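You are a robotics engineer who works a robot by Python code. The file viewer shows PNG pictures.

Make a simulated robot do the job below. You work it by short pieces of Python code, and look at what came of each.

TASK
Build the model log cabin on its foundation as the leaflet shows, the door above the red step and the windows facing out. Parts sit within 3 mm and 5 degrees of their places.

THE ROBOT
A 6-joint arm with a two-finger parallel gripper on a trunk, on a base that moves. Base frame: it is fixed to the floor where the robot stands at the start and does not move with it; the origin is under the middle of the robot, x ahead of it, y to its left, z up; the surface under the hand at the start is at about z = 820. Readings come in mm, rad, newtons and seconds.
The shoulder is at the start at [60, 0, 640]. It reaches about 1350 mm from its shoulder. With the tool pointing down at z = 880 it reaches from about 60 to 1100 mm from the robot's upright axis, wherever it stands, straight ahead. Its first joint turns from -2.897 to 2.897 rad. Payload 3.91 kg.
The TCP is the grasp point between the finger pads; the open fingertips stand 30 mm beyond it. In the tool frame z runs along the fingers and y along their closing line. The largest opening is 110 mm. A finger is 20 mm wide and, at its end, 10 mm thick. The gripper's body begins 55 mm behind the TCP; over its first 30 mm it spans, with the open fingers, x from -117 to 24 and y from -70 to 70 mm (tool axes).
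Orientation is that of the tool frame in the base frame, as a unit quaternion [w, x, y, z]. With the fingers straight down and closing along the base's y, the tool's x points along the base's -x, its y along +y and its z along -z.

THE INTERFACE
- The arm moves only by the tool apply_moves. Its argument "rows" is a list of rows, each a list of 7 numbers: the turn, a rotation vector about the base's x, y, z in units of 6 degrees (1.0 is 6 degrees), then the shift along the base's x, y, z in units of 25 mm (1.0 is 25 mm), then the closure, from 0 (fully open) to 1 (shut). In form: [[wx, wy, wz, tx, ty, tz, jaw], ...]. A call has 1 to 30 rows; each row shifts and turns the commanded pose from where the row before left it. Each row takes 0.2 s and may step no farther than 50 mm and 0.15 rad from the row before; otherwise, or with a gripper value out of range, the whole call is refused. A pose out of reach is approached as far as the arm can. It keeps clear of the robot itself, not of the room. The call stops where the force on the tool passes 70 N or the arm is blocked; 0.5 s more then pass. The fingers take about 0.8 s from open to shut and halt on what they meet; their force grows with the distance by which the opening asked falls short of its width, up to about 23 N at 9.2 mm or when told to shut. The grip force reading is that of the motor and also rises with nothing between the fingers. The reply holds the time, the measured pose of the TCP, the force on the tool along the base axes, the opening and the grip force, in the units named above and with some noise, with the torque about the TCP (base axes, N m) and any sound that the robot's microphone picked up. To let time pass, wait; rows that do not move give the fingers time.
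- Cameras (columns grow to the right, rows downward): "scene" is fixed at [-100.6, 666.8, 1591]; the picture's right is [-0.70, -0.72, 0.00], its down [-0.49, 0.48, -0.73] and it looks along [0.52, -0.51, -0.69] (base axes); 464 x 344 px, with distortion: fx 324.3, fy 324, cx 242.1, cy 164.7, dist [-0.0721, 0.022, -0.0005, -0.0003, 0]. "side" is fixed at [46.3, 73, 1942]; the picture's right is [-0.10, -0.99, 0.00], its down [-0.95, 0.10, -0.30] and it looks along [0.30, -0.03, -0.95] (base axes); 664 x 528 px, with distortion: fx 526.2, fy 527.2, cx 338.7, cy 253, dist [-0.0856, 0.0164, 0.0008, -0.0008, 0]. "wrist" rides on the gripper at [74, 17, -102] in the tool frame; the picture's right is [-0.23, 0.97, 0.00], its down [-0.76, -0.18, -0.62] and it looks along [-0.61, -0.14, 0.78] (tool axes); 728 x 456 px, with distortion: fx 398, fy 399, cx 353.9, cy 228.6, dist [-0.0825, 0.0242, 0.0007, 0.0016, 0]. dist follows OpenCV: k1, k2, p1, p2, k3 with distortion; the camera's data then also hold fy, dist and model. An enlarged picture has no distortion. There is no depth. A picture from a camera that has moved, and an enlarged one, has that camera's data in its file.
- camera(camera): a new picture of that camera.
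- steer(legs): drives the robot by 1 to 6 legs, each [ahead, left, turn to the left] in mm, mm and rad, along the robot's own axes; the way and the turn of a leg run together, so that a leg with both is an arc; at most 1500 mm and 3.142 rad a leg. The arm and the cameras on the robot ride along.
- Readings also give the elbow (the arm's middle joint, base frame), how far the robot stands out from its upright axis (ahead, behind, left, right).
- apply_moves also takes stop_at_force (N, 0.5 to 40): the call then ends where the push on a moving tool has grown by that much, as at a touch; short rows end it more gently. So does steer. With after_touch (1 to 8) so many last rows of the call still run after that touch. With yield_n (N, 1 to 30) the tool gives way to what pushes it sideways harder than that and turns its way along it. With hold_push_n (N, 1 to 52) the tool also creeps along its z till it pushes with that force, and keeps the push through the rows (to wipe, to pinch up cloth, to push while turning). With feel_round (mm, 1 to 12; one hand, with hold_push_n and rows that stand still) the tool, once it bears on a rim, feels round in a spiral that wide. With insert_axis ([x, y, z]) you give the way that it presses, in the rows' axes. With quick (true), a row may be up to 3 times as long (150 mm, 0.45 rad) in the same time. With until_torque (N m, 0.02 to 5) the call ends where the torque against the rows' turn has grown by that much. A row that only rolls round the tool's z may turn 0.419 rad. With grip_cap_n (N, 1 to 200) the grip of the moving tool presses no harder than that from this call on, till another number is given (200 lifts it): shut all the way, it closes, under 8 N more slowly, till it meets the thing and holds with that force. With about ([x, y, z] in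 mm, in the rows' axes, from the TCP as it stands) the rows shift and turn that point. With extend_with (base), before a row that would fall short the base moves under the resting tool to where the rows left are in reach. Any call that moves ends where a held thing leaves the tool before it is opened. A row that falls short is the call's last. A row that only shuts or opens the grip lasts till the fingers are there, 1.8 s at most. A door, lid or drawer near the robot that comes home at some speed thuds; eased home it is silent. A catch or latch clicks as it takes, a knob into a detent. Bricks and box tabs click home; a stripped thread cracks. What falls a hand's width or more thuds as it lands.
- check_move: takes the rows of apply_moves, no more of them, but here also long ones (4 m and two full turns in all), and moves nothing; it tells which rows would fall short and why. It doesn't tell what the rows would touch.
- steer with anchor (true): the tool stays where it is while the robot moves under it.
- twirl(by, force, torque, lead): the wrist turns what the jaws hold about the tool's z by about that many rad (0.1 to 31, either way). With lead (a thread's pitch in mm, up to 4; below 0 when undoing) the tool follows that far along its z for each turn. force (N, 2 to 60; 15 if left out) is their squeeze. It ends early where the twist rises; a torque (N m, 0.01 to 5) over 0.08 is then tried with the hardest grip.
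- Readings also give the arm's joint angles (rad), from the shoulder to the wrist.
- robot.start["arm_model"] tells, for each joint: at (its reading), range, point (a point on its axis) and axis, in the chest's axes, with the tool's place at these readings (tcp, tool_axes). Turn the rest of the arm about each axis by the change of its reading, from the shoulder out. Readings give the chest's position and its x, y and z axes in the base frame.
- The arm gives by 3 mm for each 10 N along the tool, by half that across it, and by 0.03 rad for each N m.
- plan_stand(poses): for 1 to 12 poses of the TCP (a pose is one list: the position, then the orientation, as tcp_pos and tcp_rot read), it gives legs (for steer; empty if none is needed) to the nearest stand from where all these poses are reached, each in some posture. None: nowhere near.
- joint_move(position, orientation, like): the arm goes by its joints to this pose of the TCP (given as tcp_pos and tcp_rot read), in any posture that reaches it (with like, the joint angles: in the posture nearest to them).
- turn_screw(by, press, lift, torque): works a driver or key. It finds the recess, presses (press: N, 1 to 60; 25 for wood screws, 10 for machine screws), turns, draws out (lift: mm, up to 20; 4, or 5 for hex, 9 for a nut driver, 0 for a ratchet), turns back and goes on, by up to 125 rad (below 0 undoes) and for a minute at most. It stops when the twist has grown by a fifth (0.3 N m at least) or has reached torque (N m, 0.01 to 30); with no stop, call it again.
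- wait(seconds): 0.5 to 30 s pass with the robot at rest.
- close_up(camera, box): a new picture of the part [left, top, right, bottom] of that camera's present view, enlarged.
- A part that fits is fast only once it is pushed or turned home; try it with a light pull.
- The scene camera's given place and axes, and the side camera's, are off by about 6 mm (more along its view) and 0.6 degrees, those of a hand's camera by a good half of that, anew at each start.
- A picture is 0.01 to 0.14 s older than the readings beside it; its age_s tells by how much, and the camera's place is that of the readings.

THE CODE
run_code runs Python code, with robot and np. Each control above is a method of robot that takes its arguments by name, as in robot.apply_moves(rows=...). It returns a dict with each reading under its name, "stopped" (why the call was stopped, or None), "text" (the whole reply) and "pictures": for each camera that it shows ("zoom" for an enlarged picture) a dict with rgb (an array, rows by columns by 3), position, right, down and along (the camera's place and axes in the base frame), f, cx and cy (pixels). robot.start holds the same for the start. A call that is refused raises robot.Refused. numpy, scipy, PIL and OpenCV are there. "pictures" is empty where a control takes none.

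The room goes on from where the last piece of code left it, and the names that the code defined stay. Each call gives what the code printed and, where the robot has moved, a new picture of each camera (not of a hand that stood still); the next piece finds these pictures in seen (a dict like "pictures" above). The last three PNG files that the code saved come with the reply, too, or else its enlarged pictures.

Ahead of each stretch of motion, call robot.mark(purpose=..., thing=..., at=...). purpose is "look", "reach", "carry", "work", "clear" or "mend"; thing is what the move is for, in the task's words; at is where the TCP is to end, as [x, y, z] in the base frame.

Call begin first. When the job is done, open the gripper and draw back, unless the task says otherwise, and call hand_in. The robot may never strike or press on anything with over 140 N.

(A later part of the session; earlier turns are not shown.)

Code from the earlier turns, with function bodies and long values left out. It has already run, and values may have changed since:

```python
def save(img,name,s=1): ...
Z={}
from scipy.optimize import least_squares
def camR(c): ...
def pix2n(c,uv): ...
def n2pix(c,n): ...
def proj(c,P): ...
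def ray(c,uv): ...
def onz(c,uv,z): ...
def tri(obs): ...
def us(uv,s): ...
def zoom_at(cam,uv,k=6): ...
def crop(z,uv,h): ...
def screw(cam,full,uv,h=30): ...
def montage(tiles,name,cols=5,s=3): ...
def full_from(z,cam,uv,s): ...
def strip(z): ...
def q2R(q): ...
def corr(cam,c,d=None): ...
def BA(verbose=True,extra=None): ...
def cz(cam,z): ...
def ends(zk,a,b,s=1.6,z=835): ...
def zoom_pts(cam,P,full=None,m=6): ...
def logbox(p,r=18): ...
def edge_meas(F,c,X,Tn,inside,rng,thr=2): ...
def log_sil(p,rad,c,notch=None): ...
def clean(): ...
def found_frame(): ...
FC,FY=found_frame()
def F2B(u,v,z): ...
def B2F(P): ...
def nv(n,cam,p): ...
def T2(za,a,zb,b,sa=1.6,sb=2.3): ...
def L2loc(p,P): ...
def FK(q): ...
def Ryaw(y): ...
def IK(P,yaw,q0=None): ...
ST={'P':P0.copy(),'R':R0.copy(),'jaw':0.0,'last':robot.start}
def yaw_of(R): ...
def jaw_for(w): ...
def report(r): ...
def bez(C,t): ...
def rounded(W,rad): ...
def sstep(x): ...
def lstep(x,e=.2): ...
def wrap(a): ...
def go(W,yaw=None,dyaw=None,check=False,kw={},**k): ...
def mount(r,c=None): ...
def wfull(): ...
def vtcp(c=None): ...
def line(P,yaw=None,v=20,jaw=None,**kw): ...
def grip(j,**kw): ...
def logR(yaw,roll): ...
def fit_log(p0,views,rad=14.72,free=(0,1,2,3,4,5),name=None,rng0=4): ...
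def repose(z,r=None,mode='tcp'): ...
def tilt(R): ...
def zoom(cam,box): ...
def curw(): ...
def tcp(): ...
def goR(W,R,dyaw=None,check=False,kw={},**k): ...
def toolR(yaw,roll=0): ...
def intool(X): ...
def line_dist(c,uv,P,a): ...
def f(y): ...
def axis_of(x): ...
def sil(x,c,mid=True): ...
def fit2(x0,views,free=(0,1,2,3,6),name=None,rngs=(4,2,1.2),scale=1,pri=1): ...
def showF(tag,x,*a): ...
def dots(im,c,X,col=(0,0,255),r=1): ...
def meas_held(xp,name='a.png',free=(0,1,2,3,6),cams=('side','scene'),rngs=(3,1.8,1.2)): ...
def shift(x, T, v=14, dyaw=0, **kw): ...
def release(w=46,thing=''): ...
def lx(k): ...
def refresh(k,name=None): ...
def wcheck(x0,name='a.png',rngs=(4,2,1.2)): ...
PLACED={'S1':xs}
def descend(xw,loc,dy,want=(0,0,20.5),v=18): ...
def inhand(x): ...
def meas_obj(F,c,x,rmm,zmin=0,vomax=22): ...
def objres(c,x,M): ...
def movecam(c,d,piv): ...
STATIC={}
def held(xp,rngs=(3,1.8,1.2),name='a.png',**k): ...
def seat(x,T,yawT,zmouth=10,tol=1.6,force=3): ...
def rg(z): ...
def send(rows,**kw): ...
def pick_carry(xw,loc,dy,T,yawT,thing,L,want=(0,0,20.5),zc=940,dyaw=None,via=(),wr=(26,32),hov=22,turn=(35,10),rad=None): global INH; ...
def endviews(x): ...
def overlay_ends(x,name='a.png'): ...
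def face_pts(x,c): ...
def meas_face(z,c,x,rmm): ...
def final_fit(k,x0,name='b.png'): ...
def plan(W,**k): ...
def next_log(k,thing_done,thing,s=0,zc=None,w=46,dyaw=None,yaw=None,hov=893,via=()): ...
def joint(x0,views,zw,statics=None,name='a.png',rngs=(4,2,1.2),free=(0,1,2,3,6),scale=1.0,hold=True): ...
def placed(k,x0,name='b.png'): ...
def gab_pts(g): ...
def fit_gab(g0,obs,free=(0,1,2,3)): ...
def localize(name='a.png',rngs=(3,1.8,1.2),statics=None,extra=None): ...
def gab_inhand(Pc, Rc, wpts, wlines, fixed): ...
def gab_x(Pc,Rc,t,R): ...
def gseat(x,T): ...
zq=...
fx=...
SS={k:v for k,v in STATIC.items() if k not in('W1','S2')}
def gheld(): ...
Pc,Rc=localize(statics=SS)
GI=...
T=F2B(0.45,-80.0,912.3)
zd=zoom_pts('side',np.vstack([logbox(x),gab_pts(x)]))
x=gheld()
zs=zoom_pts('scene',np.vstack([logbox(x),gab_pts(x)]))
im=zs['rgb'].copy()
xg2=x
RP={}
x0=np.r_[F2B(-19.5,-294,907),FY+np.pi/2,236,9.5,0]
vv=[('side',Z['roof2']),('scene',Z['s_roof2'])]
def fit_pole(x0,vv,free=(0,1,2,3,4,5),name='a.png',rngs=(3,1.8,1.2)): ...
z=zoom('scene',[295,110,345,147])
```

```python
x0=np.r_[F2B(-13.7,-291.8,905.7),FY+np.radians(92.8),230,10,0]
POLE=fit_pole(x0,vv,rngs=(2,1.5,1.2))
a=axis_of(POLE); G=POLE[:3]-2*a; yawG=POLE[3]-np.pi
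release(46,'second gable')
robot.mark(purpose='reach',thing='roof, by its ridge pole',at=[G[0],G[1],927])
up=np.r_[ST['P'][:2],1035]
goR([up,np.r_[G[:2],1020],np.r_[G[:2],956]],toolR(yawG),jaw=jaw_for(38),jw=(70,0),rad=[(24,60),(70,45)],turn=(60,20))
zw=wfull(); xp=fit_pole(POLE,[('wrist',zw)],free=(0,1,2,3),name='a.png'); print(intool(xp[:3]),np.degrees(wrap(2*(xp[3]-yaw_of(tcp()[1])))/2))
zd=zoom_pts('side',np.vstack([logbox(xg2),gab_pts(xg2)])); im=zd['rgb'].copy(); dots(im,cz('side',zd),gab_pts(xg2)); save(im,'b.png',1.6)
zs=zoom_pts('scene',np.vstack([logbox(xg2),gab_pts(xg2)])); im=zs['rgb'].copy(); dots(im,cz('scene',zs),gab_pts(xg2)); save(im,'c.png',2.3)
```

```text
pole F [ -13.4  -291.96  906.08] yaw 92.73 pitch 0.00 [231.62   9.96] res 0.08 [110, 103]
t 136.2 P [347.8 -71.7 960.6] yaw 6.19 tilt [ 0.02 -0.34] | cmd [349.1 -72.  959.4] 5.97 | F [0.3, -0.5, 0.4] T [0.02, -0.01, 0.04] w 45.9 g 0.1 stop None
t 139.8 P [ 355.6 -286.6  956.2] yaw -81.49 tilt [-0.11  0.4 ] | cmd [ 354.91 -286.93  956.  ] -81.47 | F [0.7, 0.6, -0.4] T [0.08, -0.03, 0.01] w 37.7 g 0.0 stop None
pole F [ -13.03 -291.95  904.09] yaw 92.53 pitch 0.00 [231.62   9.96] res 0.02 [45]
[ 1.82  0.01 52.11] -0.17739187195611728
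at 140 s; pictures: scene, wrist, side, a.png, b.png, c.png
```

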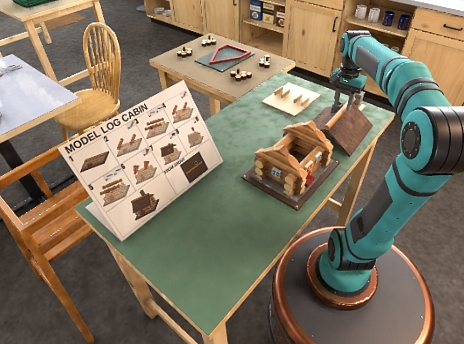

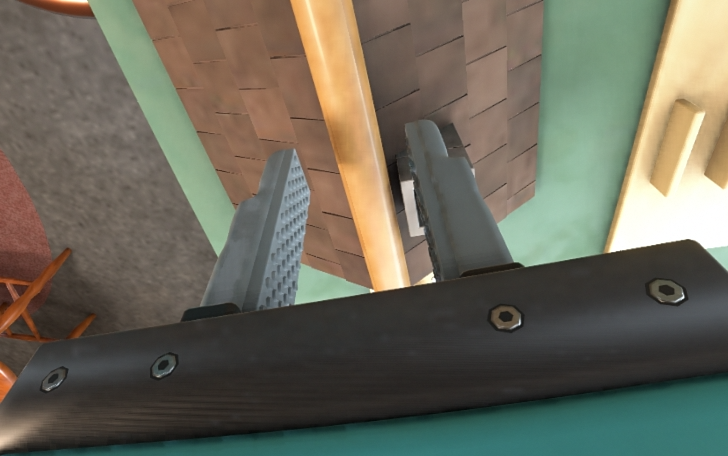

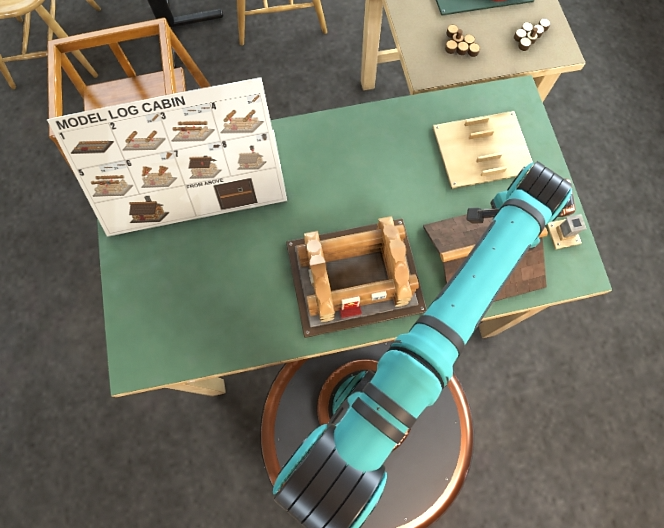

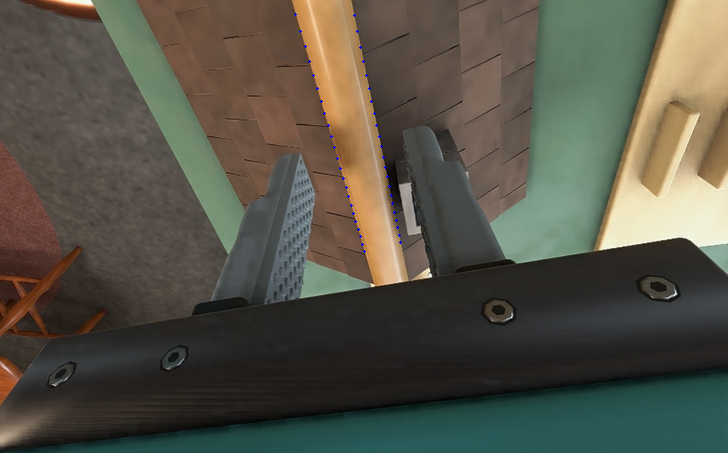

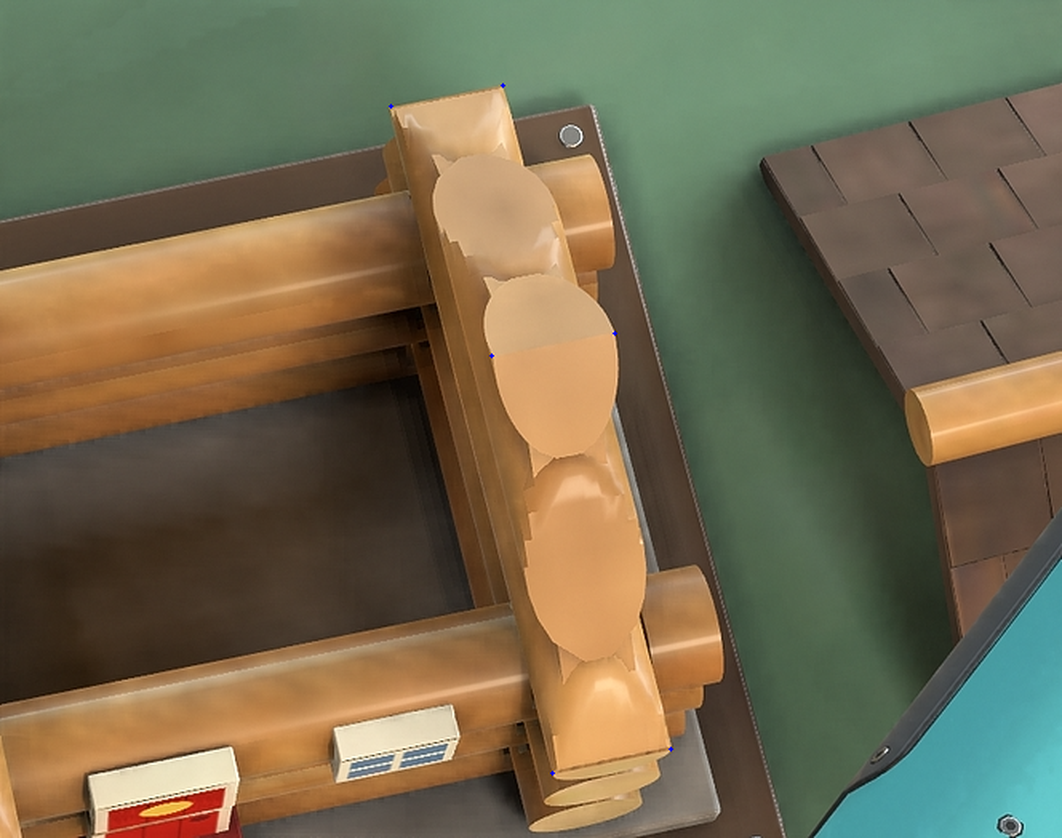

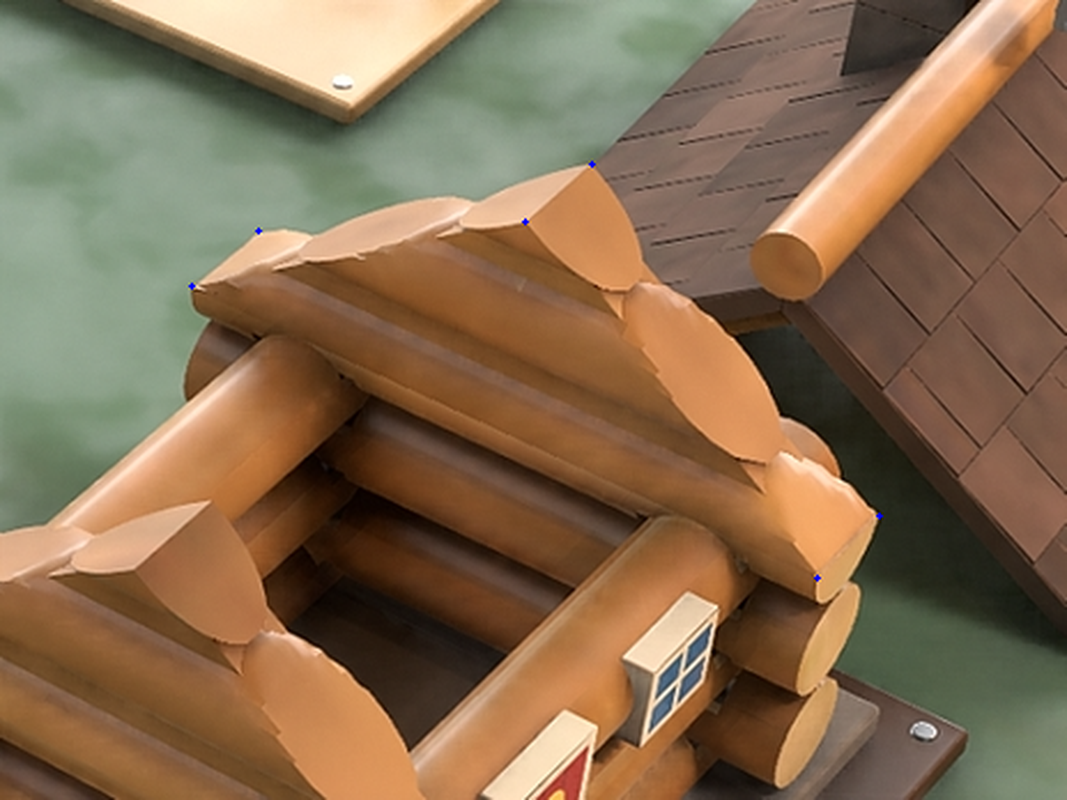

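```python
PLACED['G2']=xg2
for k in('L2','D2'): placed(k,PLACED[k],name=None)
loc=intool(xp[:3]); loc[2]=51.4
d=ST['R']@(loc-[2,0,21.5]); goR([ST['P']+d],ST['R'],v=15,ramp=1.5)
zw=wfull(); xp=fit_pole(xp,[('wrist',zw)],free=(0,1,2,3),name='a.png'); loc=intool(xp[:3]); print(loc)
```

```text
joint F [ 55.62  -1.1  897.34] yaw 89.98 pitch -0.06 res 0.07 [58, 28, 0, 0, 31] {} camd [0. 0. 0.] [0. 0. 0.]
joint F [-54.74  -1.04 897.6 ] yaw -90.15 pitch 0.10 res 0.04 [72, 33, 0, 0, 32] {} camd [0. 0. 0.] [0. 0. 0.]
t 141.8 P [ 352.  -286.4  926.3] yaw -81.49 tilt [-0.11  0.4 ] | cmd [ 354.95 -287.11  926.1 ] -81.47 | F [-0.2, -0.1, 0.6] T [-0.02, 0.0, 0.0] w 37.7 g 0.0 stop None
pole F [ -15.4  -292.05  904.97] yaw 92.48 pitch 0.00 [231.62   9.96] res 0.03 [42]
[ 1.07  0.95 21.33]
at 142 s; pictures: scene, wrist, side, a.png
```

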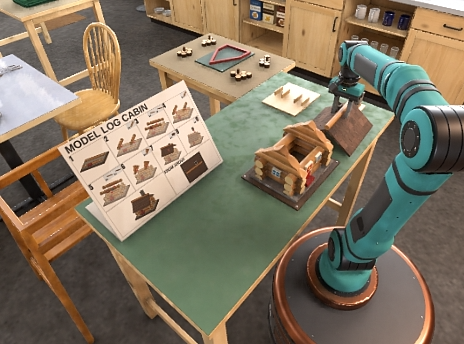

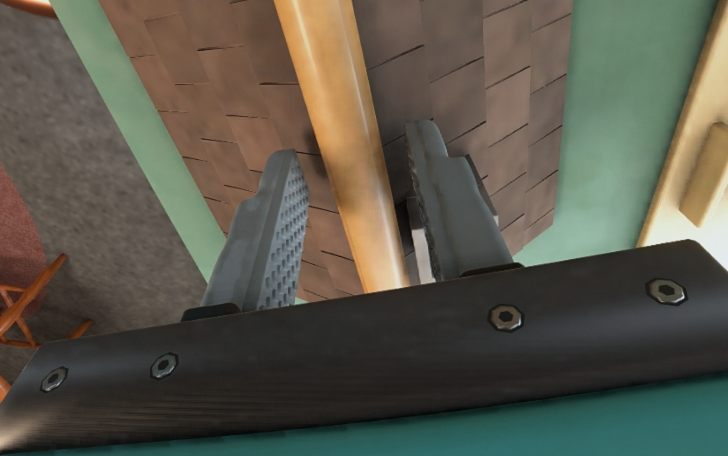

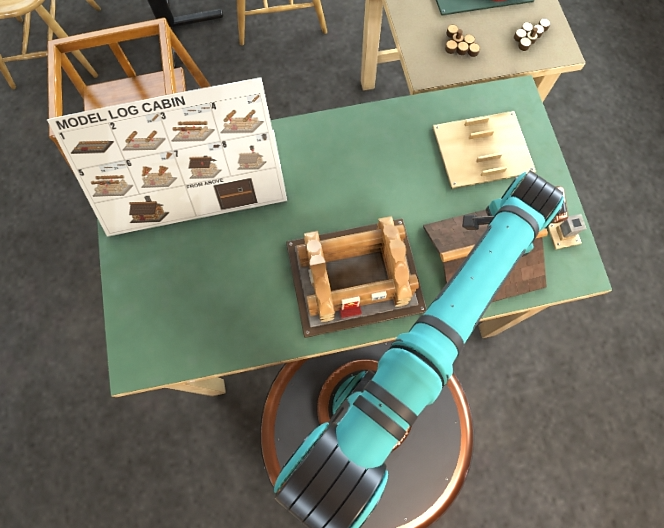

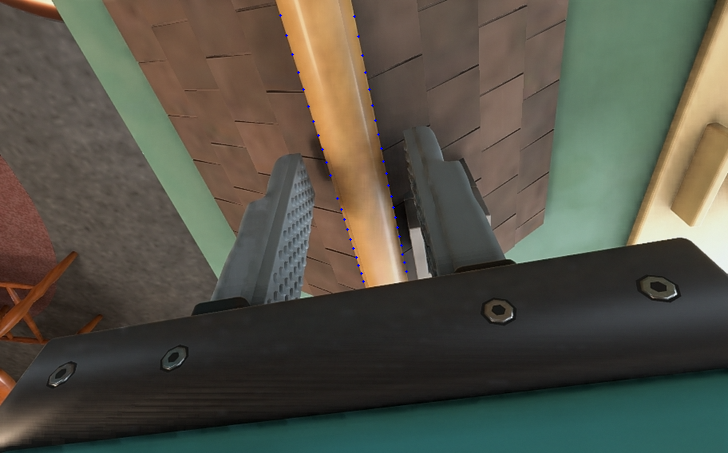

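```python
r=grip(1.0)
if 16<r['width']<23:
    INH=np.array([1.5,0,21.2]); T=F2B(0.5,-0.6,988.6); Rp=toolR(FY-np.pi/2); H=T+[0,0,26]-Rp@INH
    robot.mark(purpose='carry',thing='roof',at=(T-Rp@INH).tolist())
    goR([np.r_[ST['P'][:2],1062],np.r_[H[:2],1062],H],Rp,rad=[(70,45),(35,18)],turn=(30,200),v=34)
    P_,R_=tcp(); x0=np.r_[P_+R_@INH,yaw_of(R_)+np.pi,231.6,9.96,0]; showF('pred',x0)
    vv=[(cam,zoom_pts(cam,logbox(x0,12))) for cam in('side','scene')]
    x=fit_pole(x0,vv,free=(0,1,2,3,6),rngs=(4,2,1.2))
    Z['r_scene']=zoom('scene',[240,95,350,190]); save(Z['r_scene']['rgb'],'b.png',2.3)
    Z['r_side']=zoom('side',[280,195,440,335]); save(Z['r_side']['rgb'],'c.png',1.6)
```

```text
t 142.3 P [ 352.1 -286.1  926.3] yaw -81.49 tilt [-0.11  0.4 ] | cmd [ 354.95 -287.11  926.1 ] -81.47 | F [-1.8, 0.0, -0.5] T [0.0, 0.12, -0.03] w 19.6 g 23.4 stop None
t 145.8 P [ 337.4    6.7 1035.5] yaw -84.16 tilt [-0.18  0.32] | cmd [ 339.12    4.82 1035.8 ] -84.19 | F [-0.3, -0.1, -2.7] T [0.03, 0.02, 0.01] w 19.6 g 22.4 stop None
pred F [  -1.15    1.39 1014.3 ] yaw 90.03 pitch 0.00
pole F [  -0.97    0.6  1015.24] yaw 89.88 pitch -0.40 [231.6    9.96] res 0.06 [75, 73]
at 146 s; pictures: scene, wrist, side, a.png, b.png, c.png
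```

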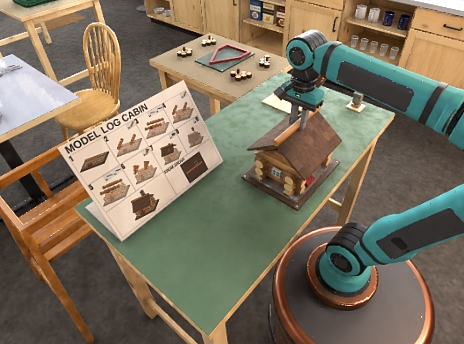

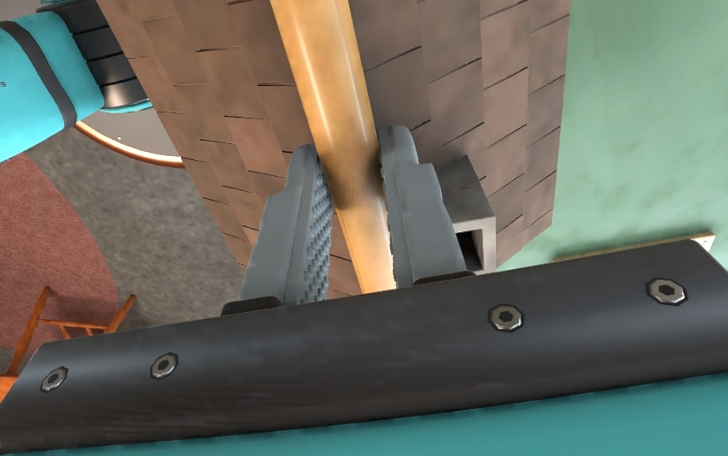

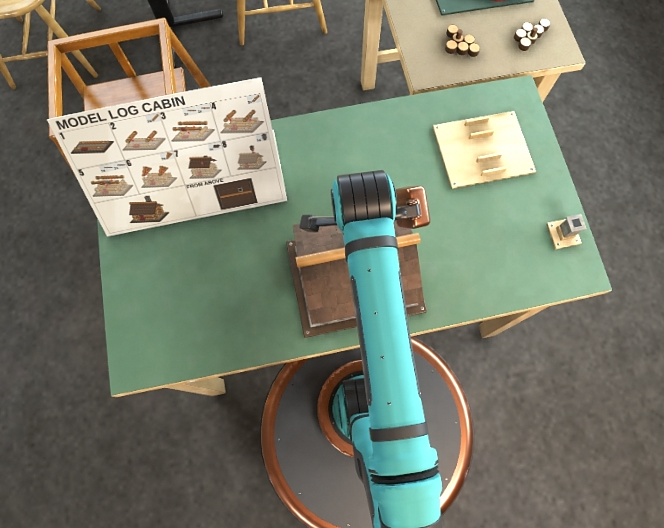

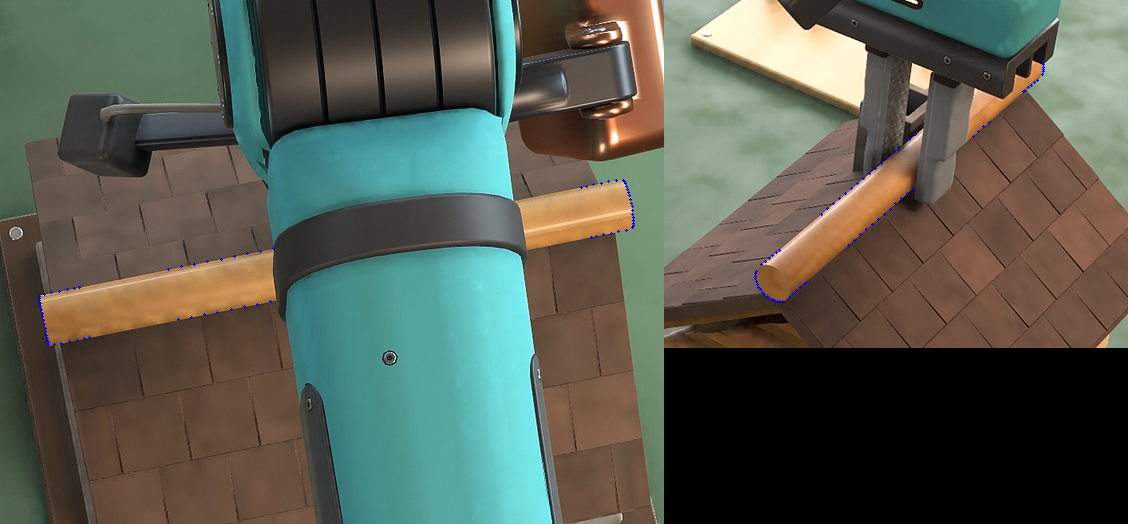

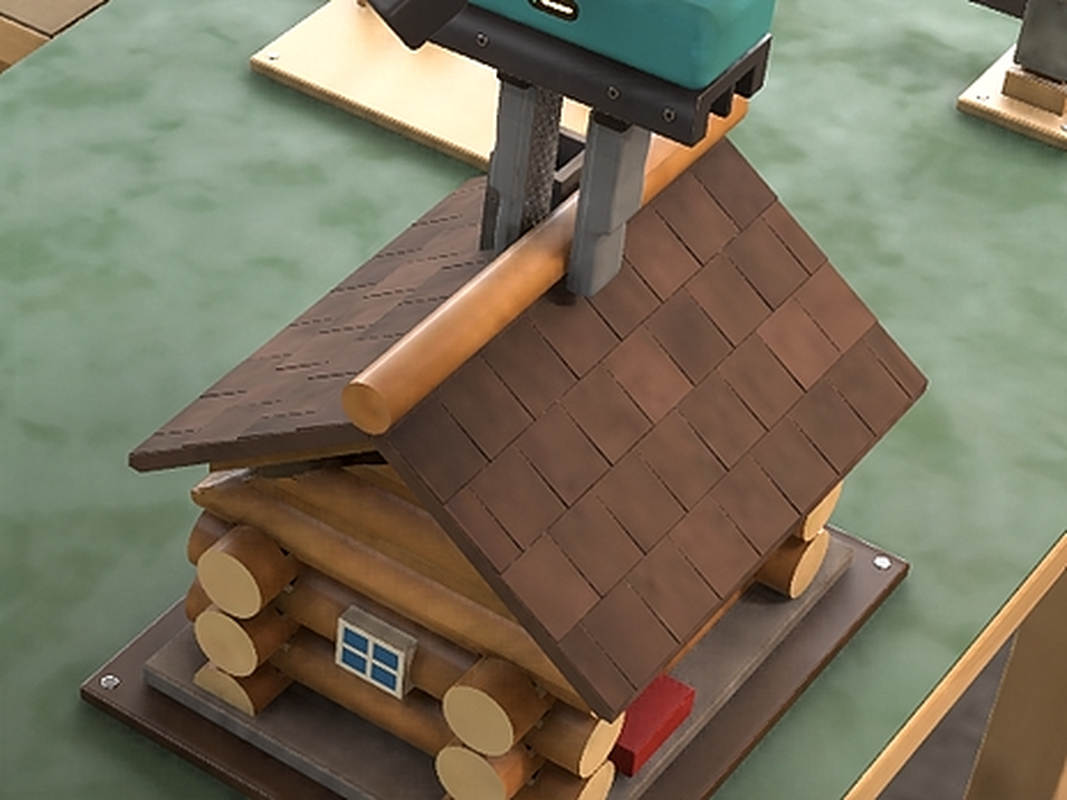

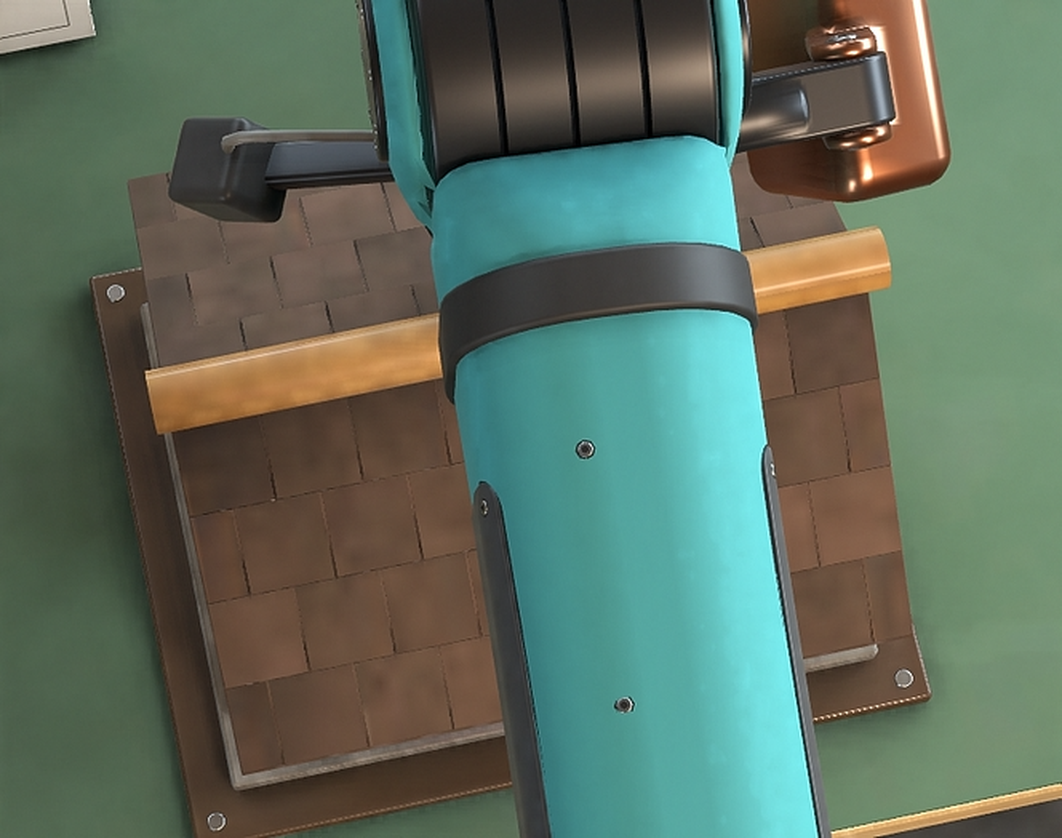

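```python
for nm,(a,b) in {'bl':((128,179),(130,456)),'fl':((243,773),(614,711)),'fr':((912,634),(927,381))}.items():
    P,e=T2('r_side',a,'r_scene',b); print(nm,B2F(P)[0],e)
```

```text
bl [103.48 111.41 933.79] [0.4, 0.4]
fl [-104.67  111.84  935.5 ] [0.38, 0.38]
fr [-104.79 -110.47  935.79] [0.25, 0.25]
at 146 s; pictures: none, as the robot has not moved
```

```python
def rheld(xp):
    vv=[(cam,zoom_pts(cam,logbox(xp,12))) for cam in('side','scene')]
    return fit_pole(xp,vv,free=(0,1,2,3,6),rngs=(3,1.8,1.2))
T=F2B(0.3,-0.4,988.6)
xp=shift(x,T+[0,0,12],dyaw=wrap(FY+np.pi/2-x[3])); x=rheld(xp)
```

```text
t 146.8 P [ 338.4    5.2 1019.5] yaw -84.16 tilt [-0.18  0.32] | cmd [ 340.49    3.96 1021.16] -84.07 | F [1.6, 0.8, -1.6] T [-0.02, 0.03, -0.02] w 19.6 g 22.7 stop None
pole F [   0.54   -1.29 1000.42] yaw 89.89 pitch -0.40 [231.6    9.96] res 0.06 [74, 73]
at 147 s; pictures: scene, wrist, side, a.png
```

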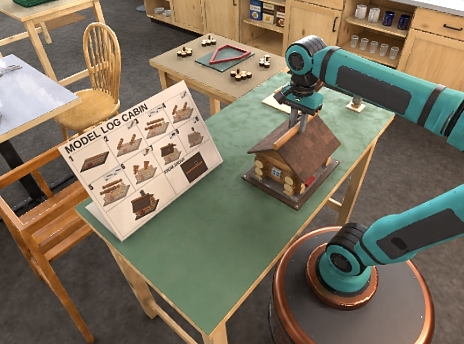

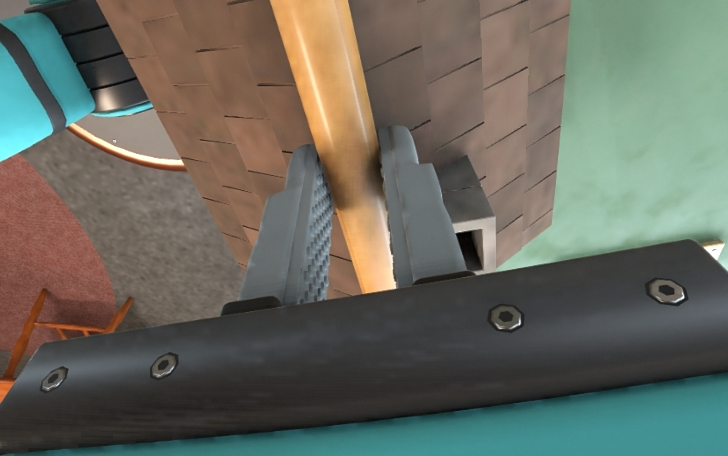

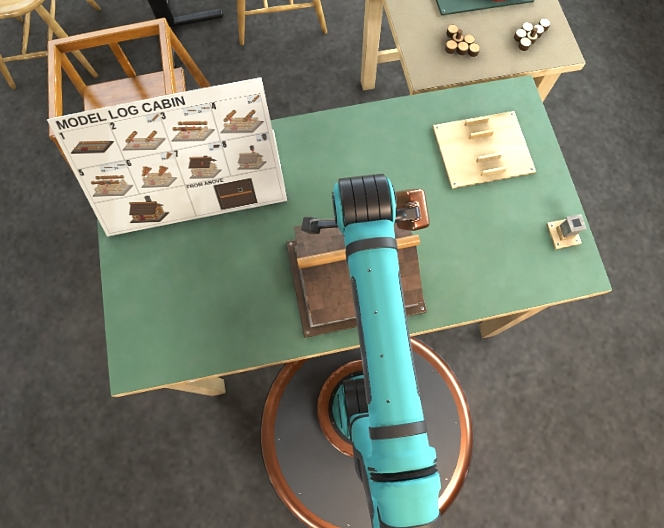

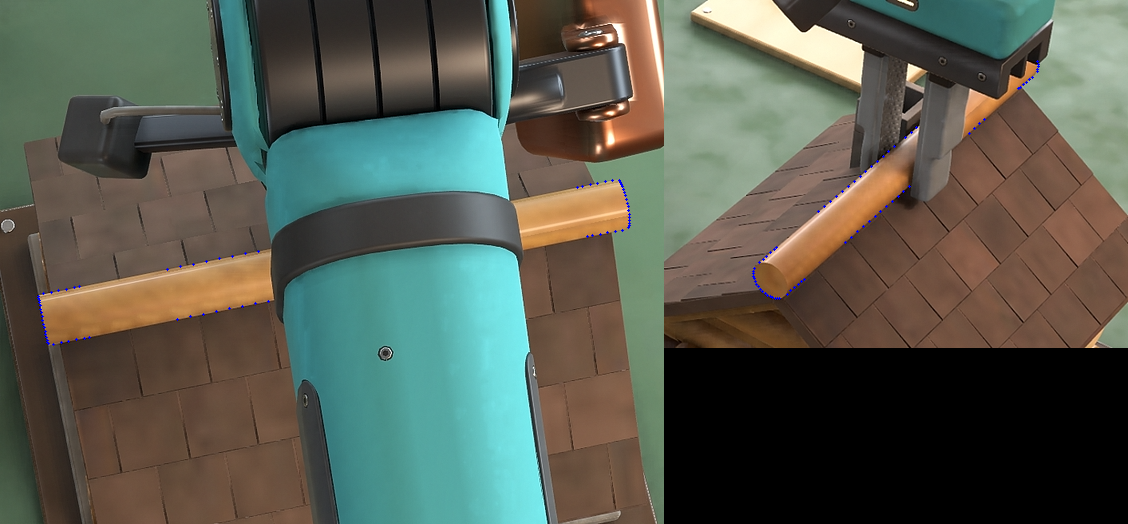

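```python
xp=shift(x,F2B(0.5,-0.75,985),v=4,stop_at_force=4.5); x=rheld(xp)
z=zoom('scene',[245,120,325,180]); save(z['rgb'],'b.png',2.3)
```

```text
t 148.4 P [ 339.1    4.2 1011.6] yaw -84.16 tilt [-0.09  0.24] | cmd [ 339.1    4.2 1011.6] -84.16 | F [-0.9, 0.2, -0.7] T [0.0, 0.05, 0.04] w 19.6 g 22.8 stop stopped in row 6: the force on the tool changed by as much as was asked; the commanded pose now lies on the row's line, as far along as the tool got
pole F [  0.79  -1.4  991.31] yaw 89.90 pitch -0.38 [231.6    9.96] res 0.08 [74, 70]
at 148 s; pictures: scene, wrist, side, a.png, b.png
```

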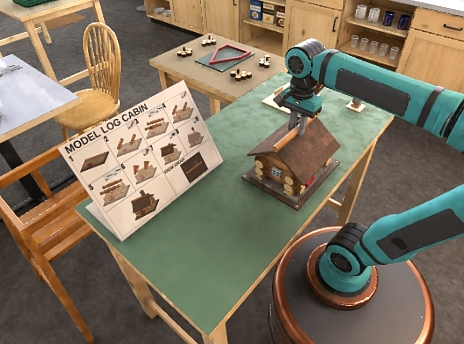

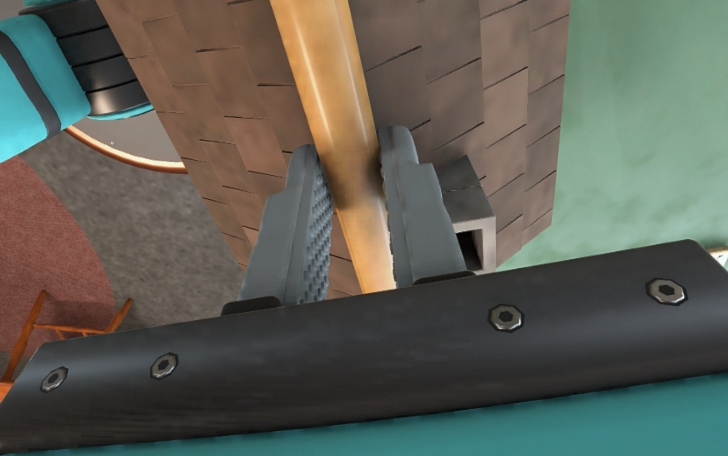

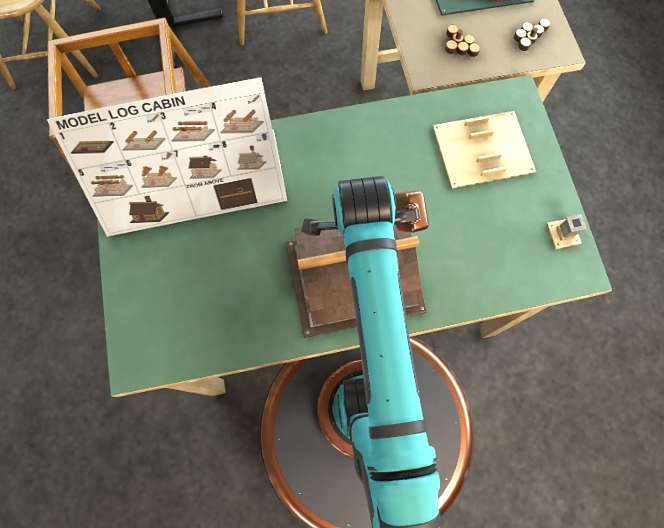

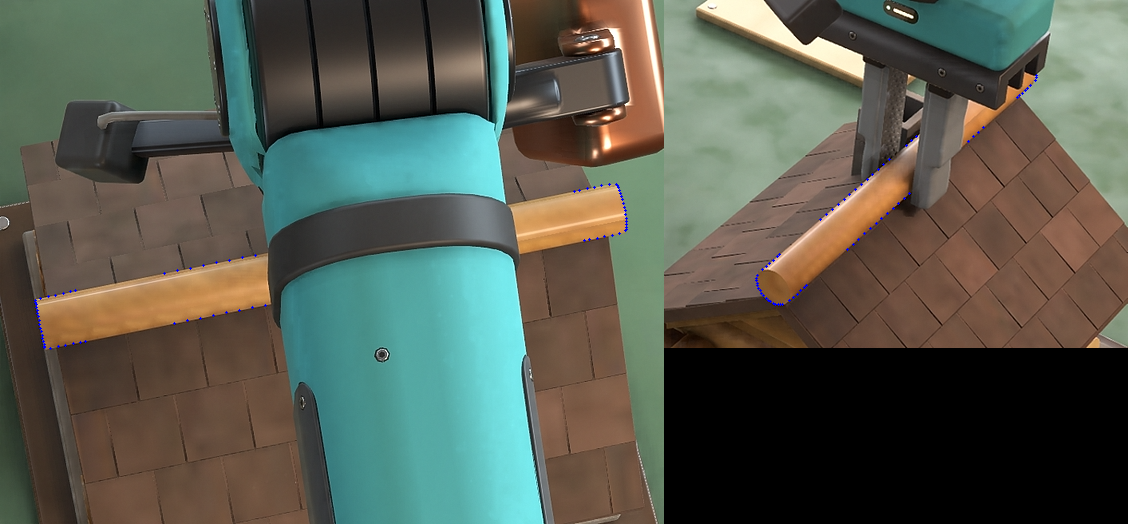

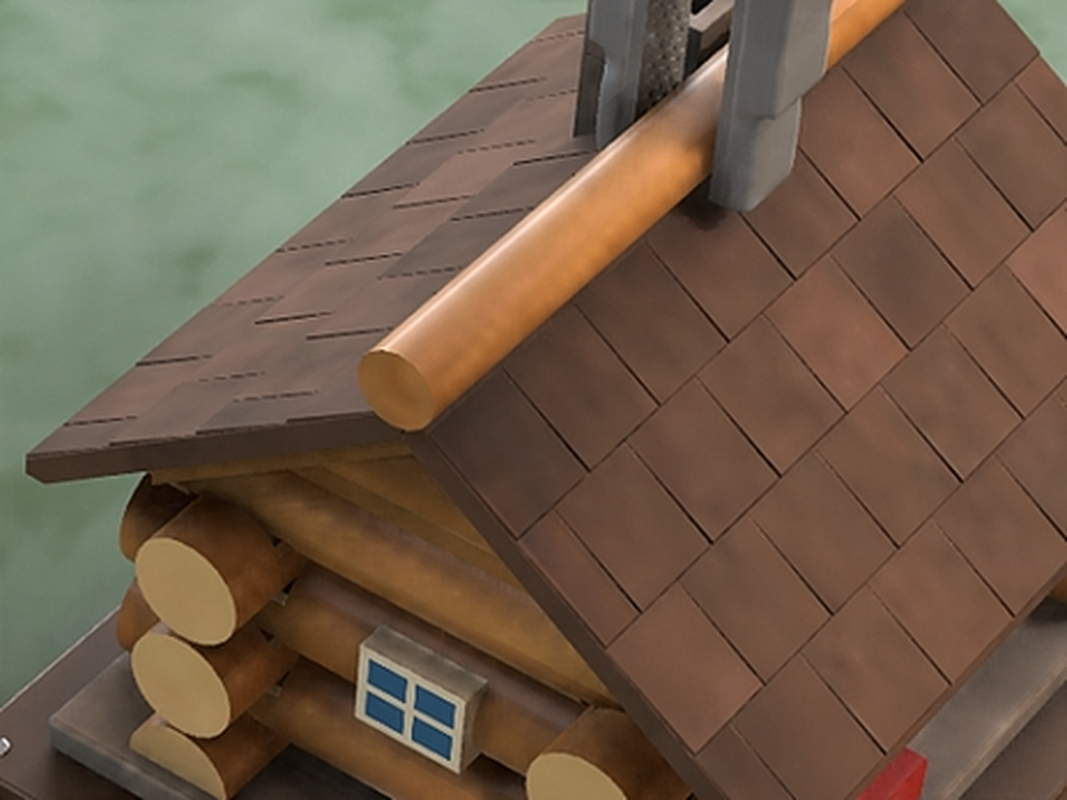

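```python
xroof=x
Z['c_side']=zoom('side',[515,190,625,277]); save(Z['c_side']['rgb'][60:400,200:600],'a.png',2.5)
Z['c_scene']=zoom('scene',[320,72,397,129]); save(Z['c_scene']['rgb'][70:290,120:320],'b.png',4)
z=zoom('side',[235,120,300,172]); save(z['rgb'],'c.png',1.2)
```

```text
at 148 s; pictures: a.png, b.png, c.png
```

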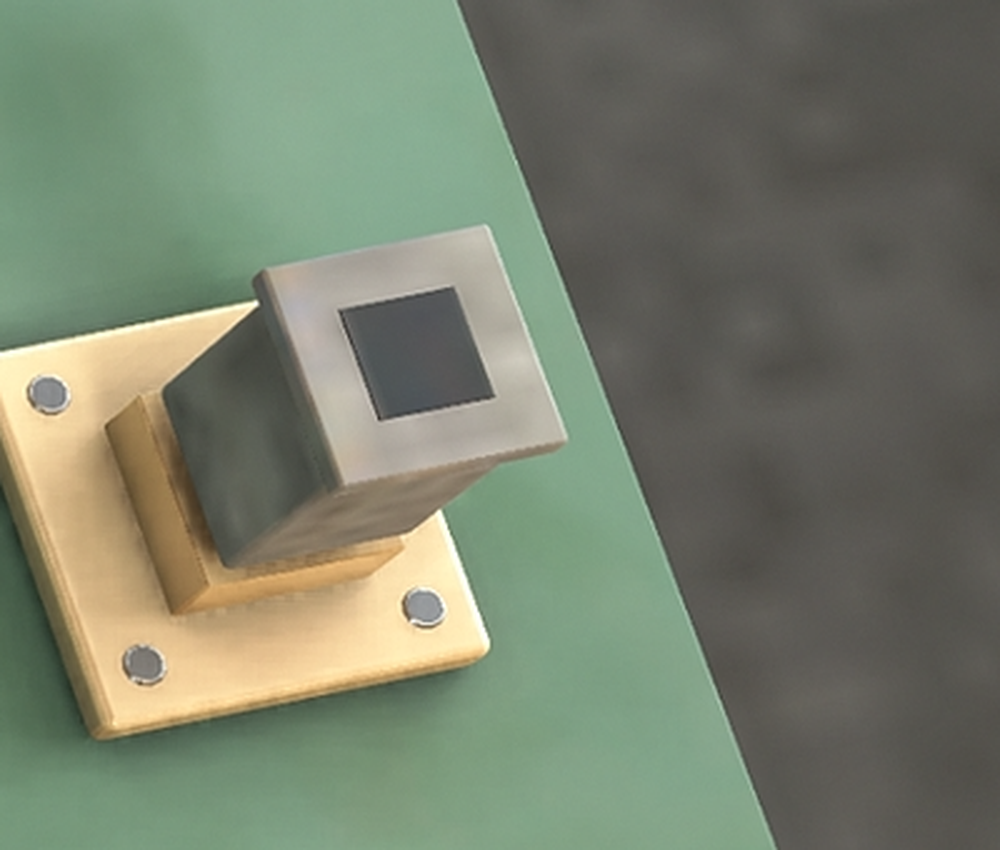

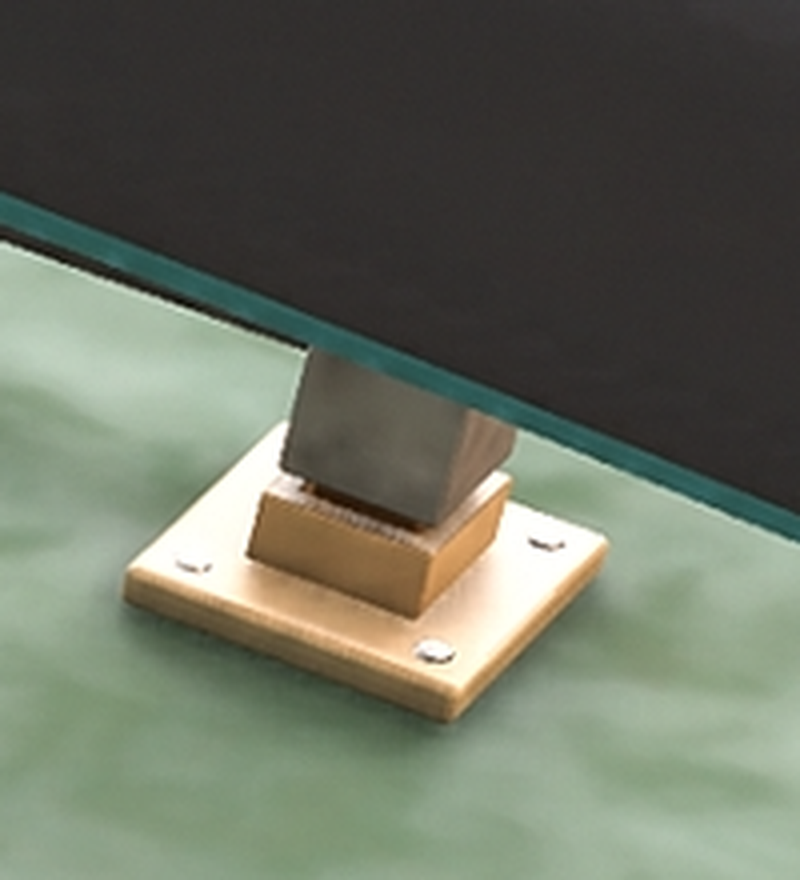

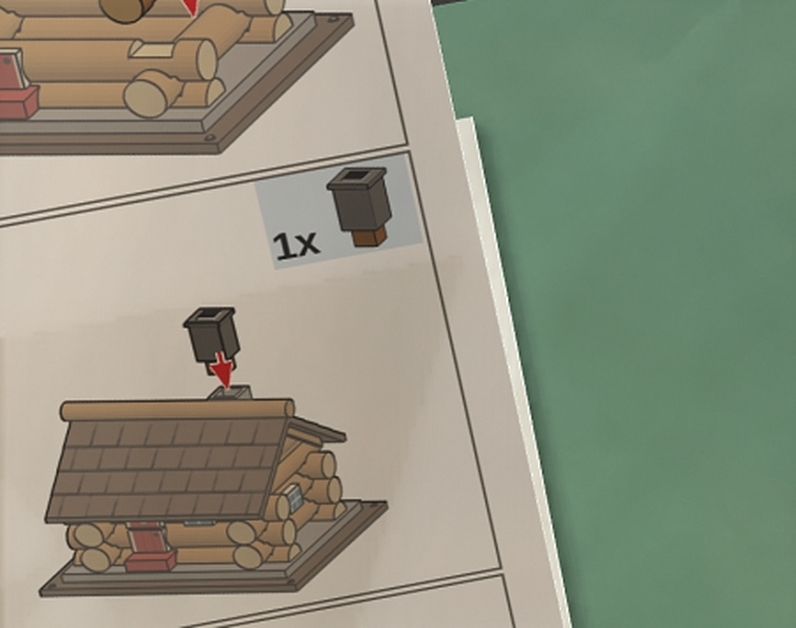

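```python
cS=cz('side',Z['c_side']); cC=cz('scene',Z['c_scene']); cC0=cz('scene',Z['s_right'])
sa=lambda p: us(p,2.5)+[200,60]; sb=lambda p: us(p,4)+[120,70]
for nm,a,b in (('body bot bl',(163,390),(281,468)),('body bot fl',(228,568),(437,525)),('stand top fl',(208,586),(434,553)),('stand top fr',(404,546),(511,478)),('stand bot fl',(175,614),(417,617)),('stand bot bl',(106,428),(247,554))):
    P,e=tri([(cS,sa(a)),(cC,sb(b))]); print(nm,B2F(P)[0],e)
for nm,a,b in (('cap bl',(265,270),(902,240)),('cap br',(488,225),(931,213)),('cap fl',(343,486),(962,257)),('cap fr',(568,438),(991,233))):
    P,e=tri([(cS,sa(a)),(cC0,us(b,2.3))]); print(nm,B2F(P)[0],e)
print(B2F(onz(cS,[sa(p) for p in((265,270),(488,225),(343,486),(568,438),(340,310),(455,287),(380,420),(495,398))],893.5)))
```

```text
body bot bl [  14.18 -474.13  847.43] [0.22, 0.22]
body bot fl [ -15.53 -474.17  847.6 ] [0.03, 0.03]
stand top fl [ -16.76 -472.45  843.25] [0.1, 0.1]
stand top fr [ -16.56 -504.75  842.45] [0.11, 0.11]
stand bot fl [ -16.84 -472.86  829.73] [0.12, 0.12]
stand bot bl [  15.14 -472.37  829.79] [0.17, 0.17]
cap bl [  17.78 -472.12  891.95] [0.41, 0.41]
cap br [  17.17 -506.34  893.59] [0.25, 0.25]
cap fl [ -17.97 -469.86  895.8 ] [0.69, 0.69]
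cap fr [ -18.08 -505.96  894.34] [0.14, 0.14]
[[  16.92 -471.34  893.5 ]
 [  16.95 -506.43  893.5 ]
 [ -18.08 -471.21  893.5 ]
 [ -17.72 -506.42  893.5 ]
 [   8.54 -480.16  893.5 ]
 [   8.52 -498.2   893.5 ]
 [  -9.3  -480.09  893.5 ]
 [  -9.49 -497.99  893.5 ]]
at 148 s; pictures: none, as the robot has not moved
```

```python
CH=F2B(-0.5,-488.9,893.5)
release(36,'roof')
robot.mark(purpose='reach',thing='chimney',at=[CH[0],CH[1],898])
up=np.r_[ST['P'][:2],1066]
goR([up,np.r_[CH[:2],1030],np.r_[CH[:2],932]],toolR(FY-np.pi/2),jaw=jaw_for(56),jw=(40,0),rad=[(26,50),(150,75)],turn=(40,20))
xroof=rheld(xroof)
def sq(c,h,z,yaw=None):
    R=logR(FY if yaw is None else yaw,0); return np.array([np.r_[c[:2],z]+R@[a*h,b*h,0] for a,b in((1,1),(1,-1),(-1,1),(-1,-1))])
zq=zoom('wrist',[220,60,500,250]); im=zq['rgb'].copy(); dots(im,cz('wrist',zq),np.vstack([sq(CH,17.6,893.5),sq(CH,9,893.5),sq(CH,15,847.5)]),r=2); save(im,'a.png',1.5)
SK=xroof[:3]+logR(xroof[3]-np.pi/2,0)@[29.6,-40.6,5.6]; print(B2F(SK))
ims=[]; SV={}
for cam,h,s in(('side',80,4),('scene',53,6)):
    z=zoom_pts(cam,[SK]); c=cz(cam,z); im=z['rgb'].copy(); I,o=crop({'rgb':im},proj(c,SK)[0],h); SV[cam]=(c,o,s)
    montage([(I,cam,proj(c,np.vstack([sq(SK,15,SK[2]),sq(SK,10.5,SK[2])]))-o)],'b.png' if cam=='side' else 'c.png',s=s)
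```

```text
t 149.1 P [ 339.6    4.2 1012. ] yaw -84.16 tilt [-0.1  0.4] | cmd [ 339.1    4.2 1011.6] -84.07 | F [-0.5, 0.3, -1.0] T [-0.02, 0.01, -0.01] w 36.2 g 0.1 stop None
t 152.9 P [ 385.7 -478.8  932.2] yaw -84.16 tilt [-0.09  0.08] | cmd [ 387.37 -479.58  932.  ] -84.19 | F [-0.3, 0.8, 0.0] T [0.0, -0.03, 0.01] w 56.5 g 0.1 stop None
pole F [  0.87  -1.4  991.06] yaw 90.00 pitch -0.06 [231.6    9.96] res 0.09 [110, 108]
[[ 30.47 -42.01 996.66]]
at 153 s; pictures: scene, wrist, side, a.png, b.png, c.png
```

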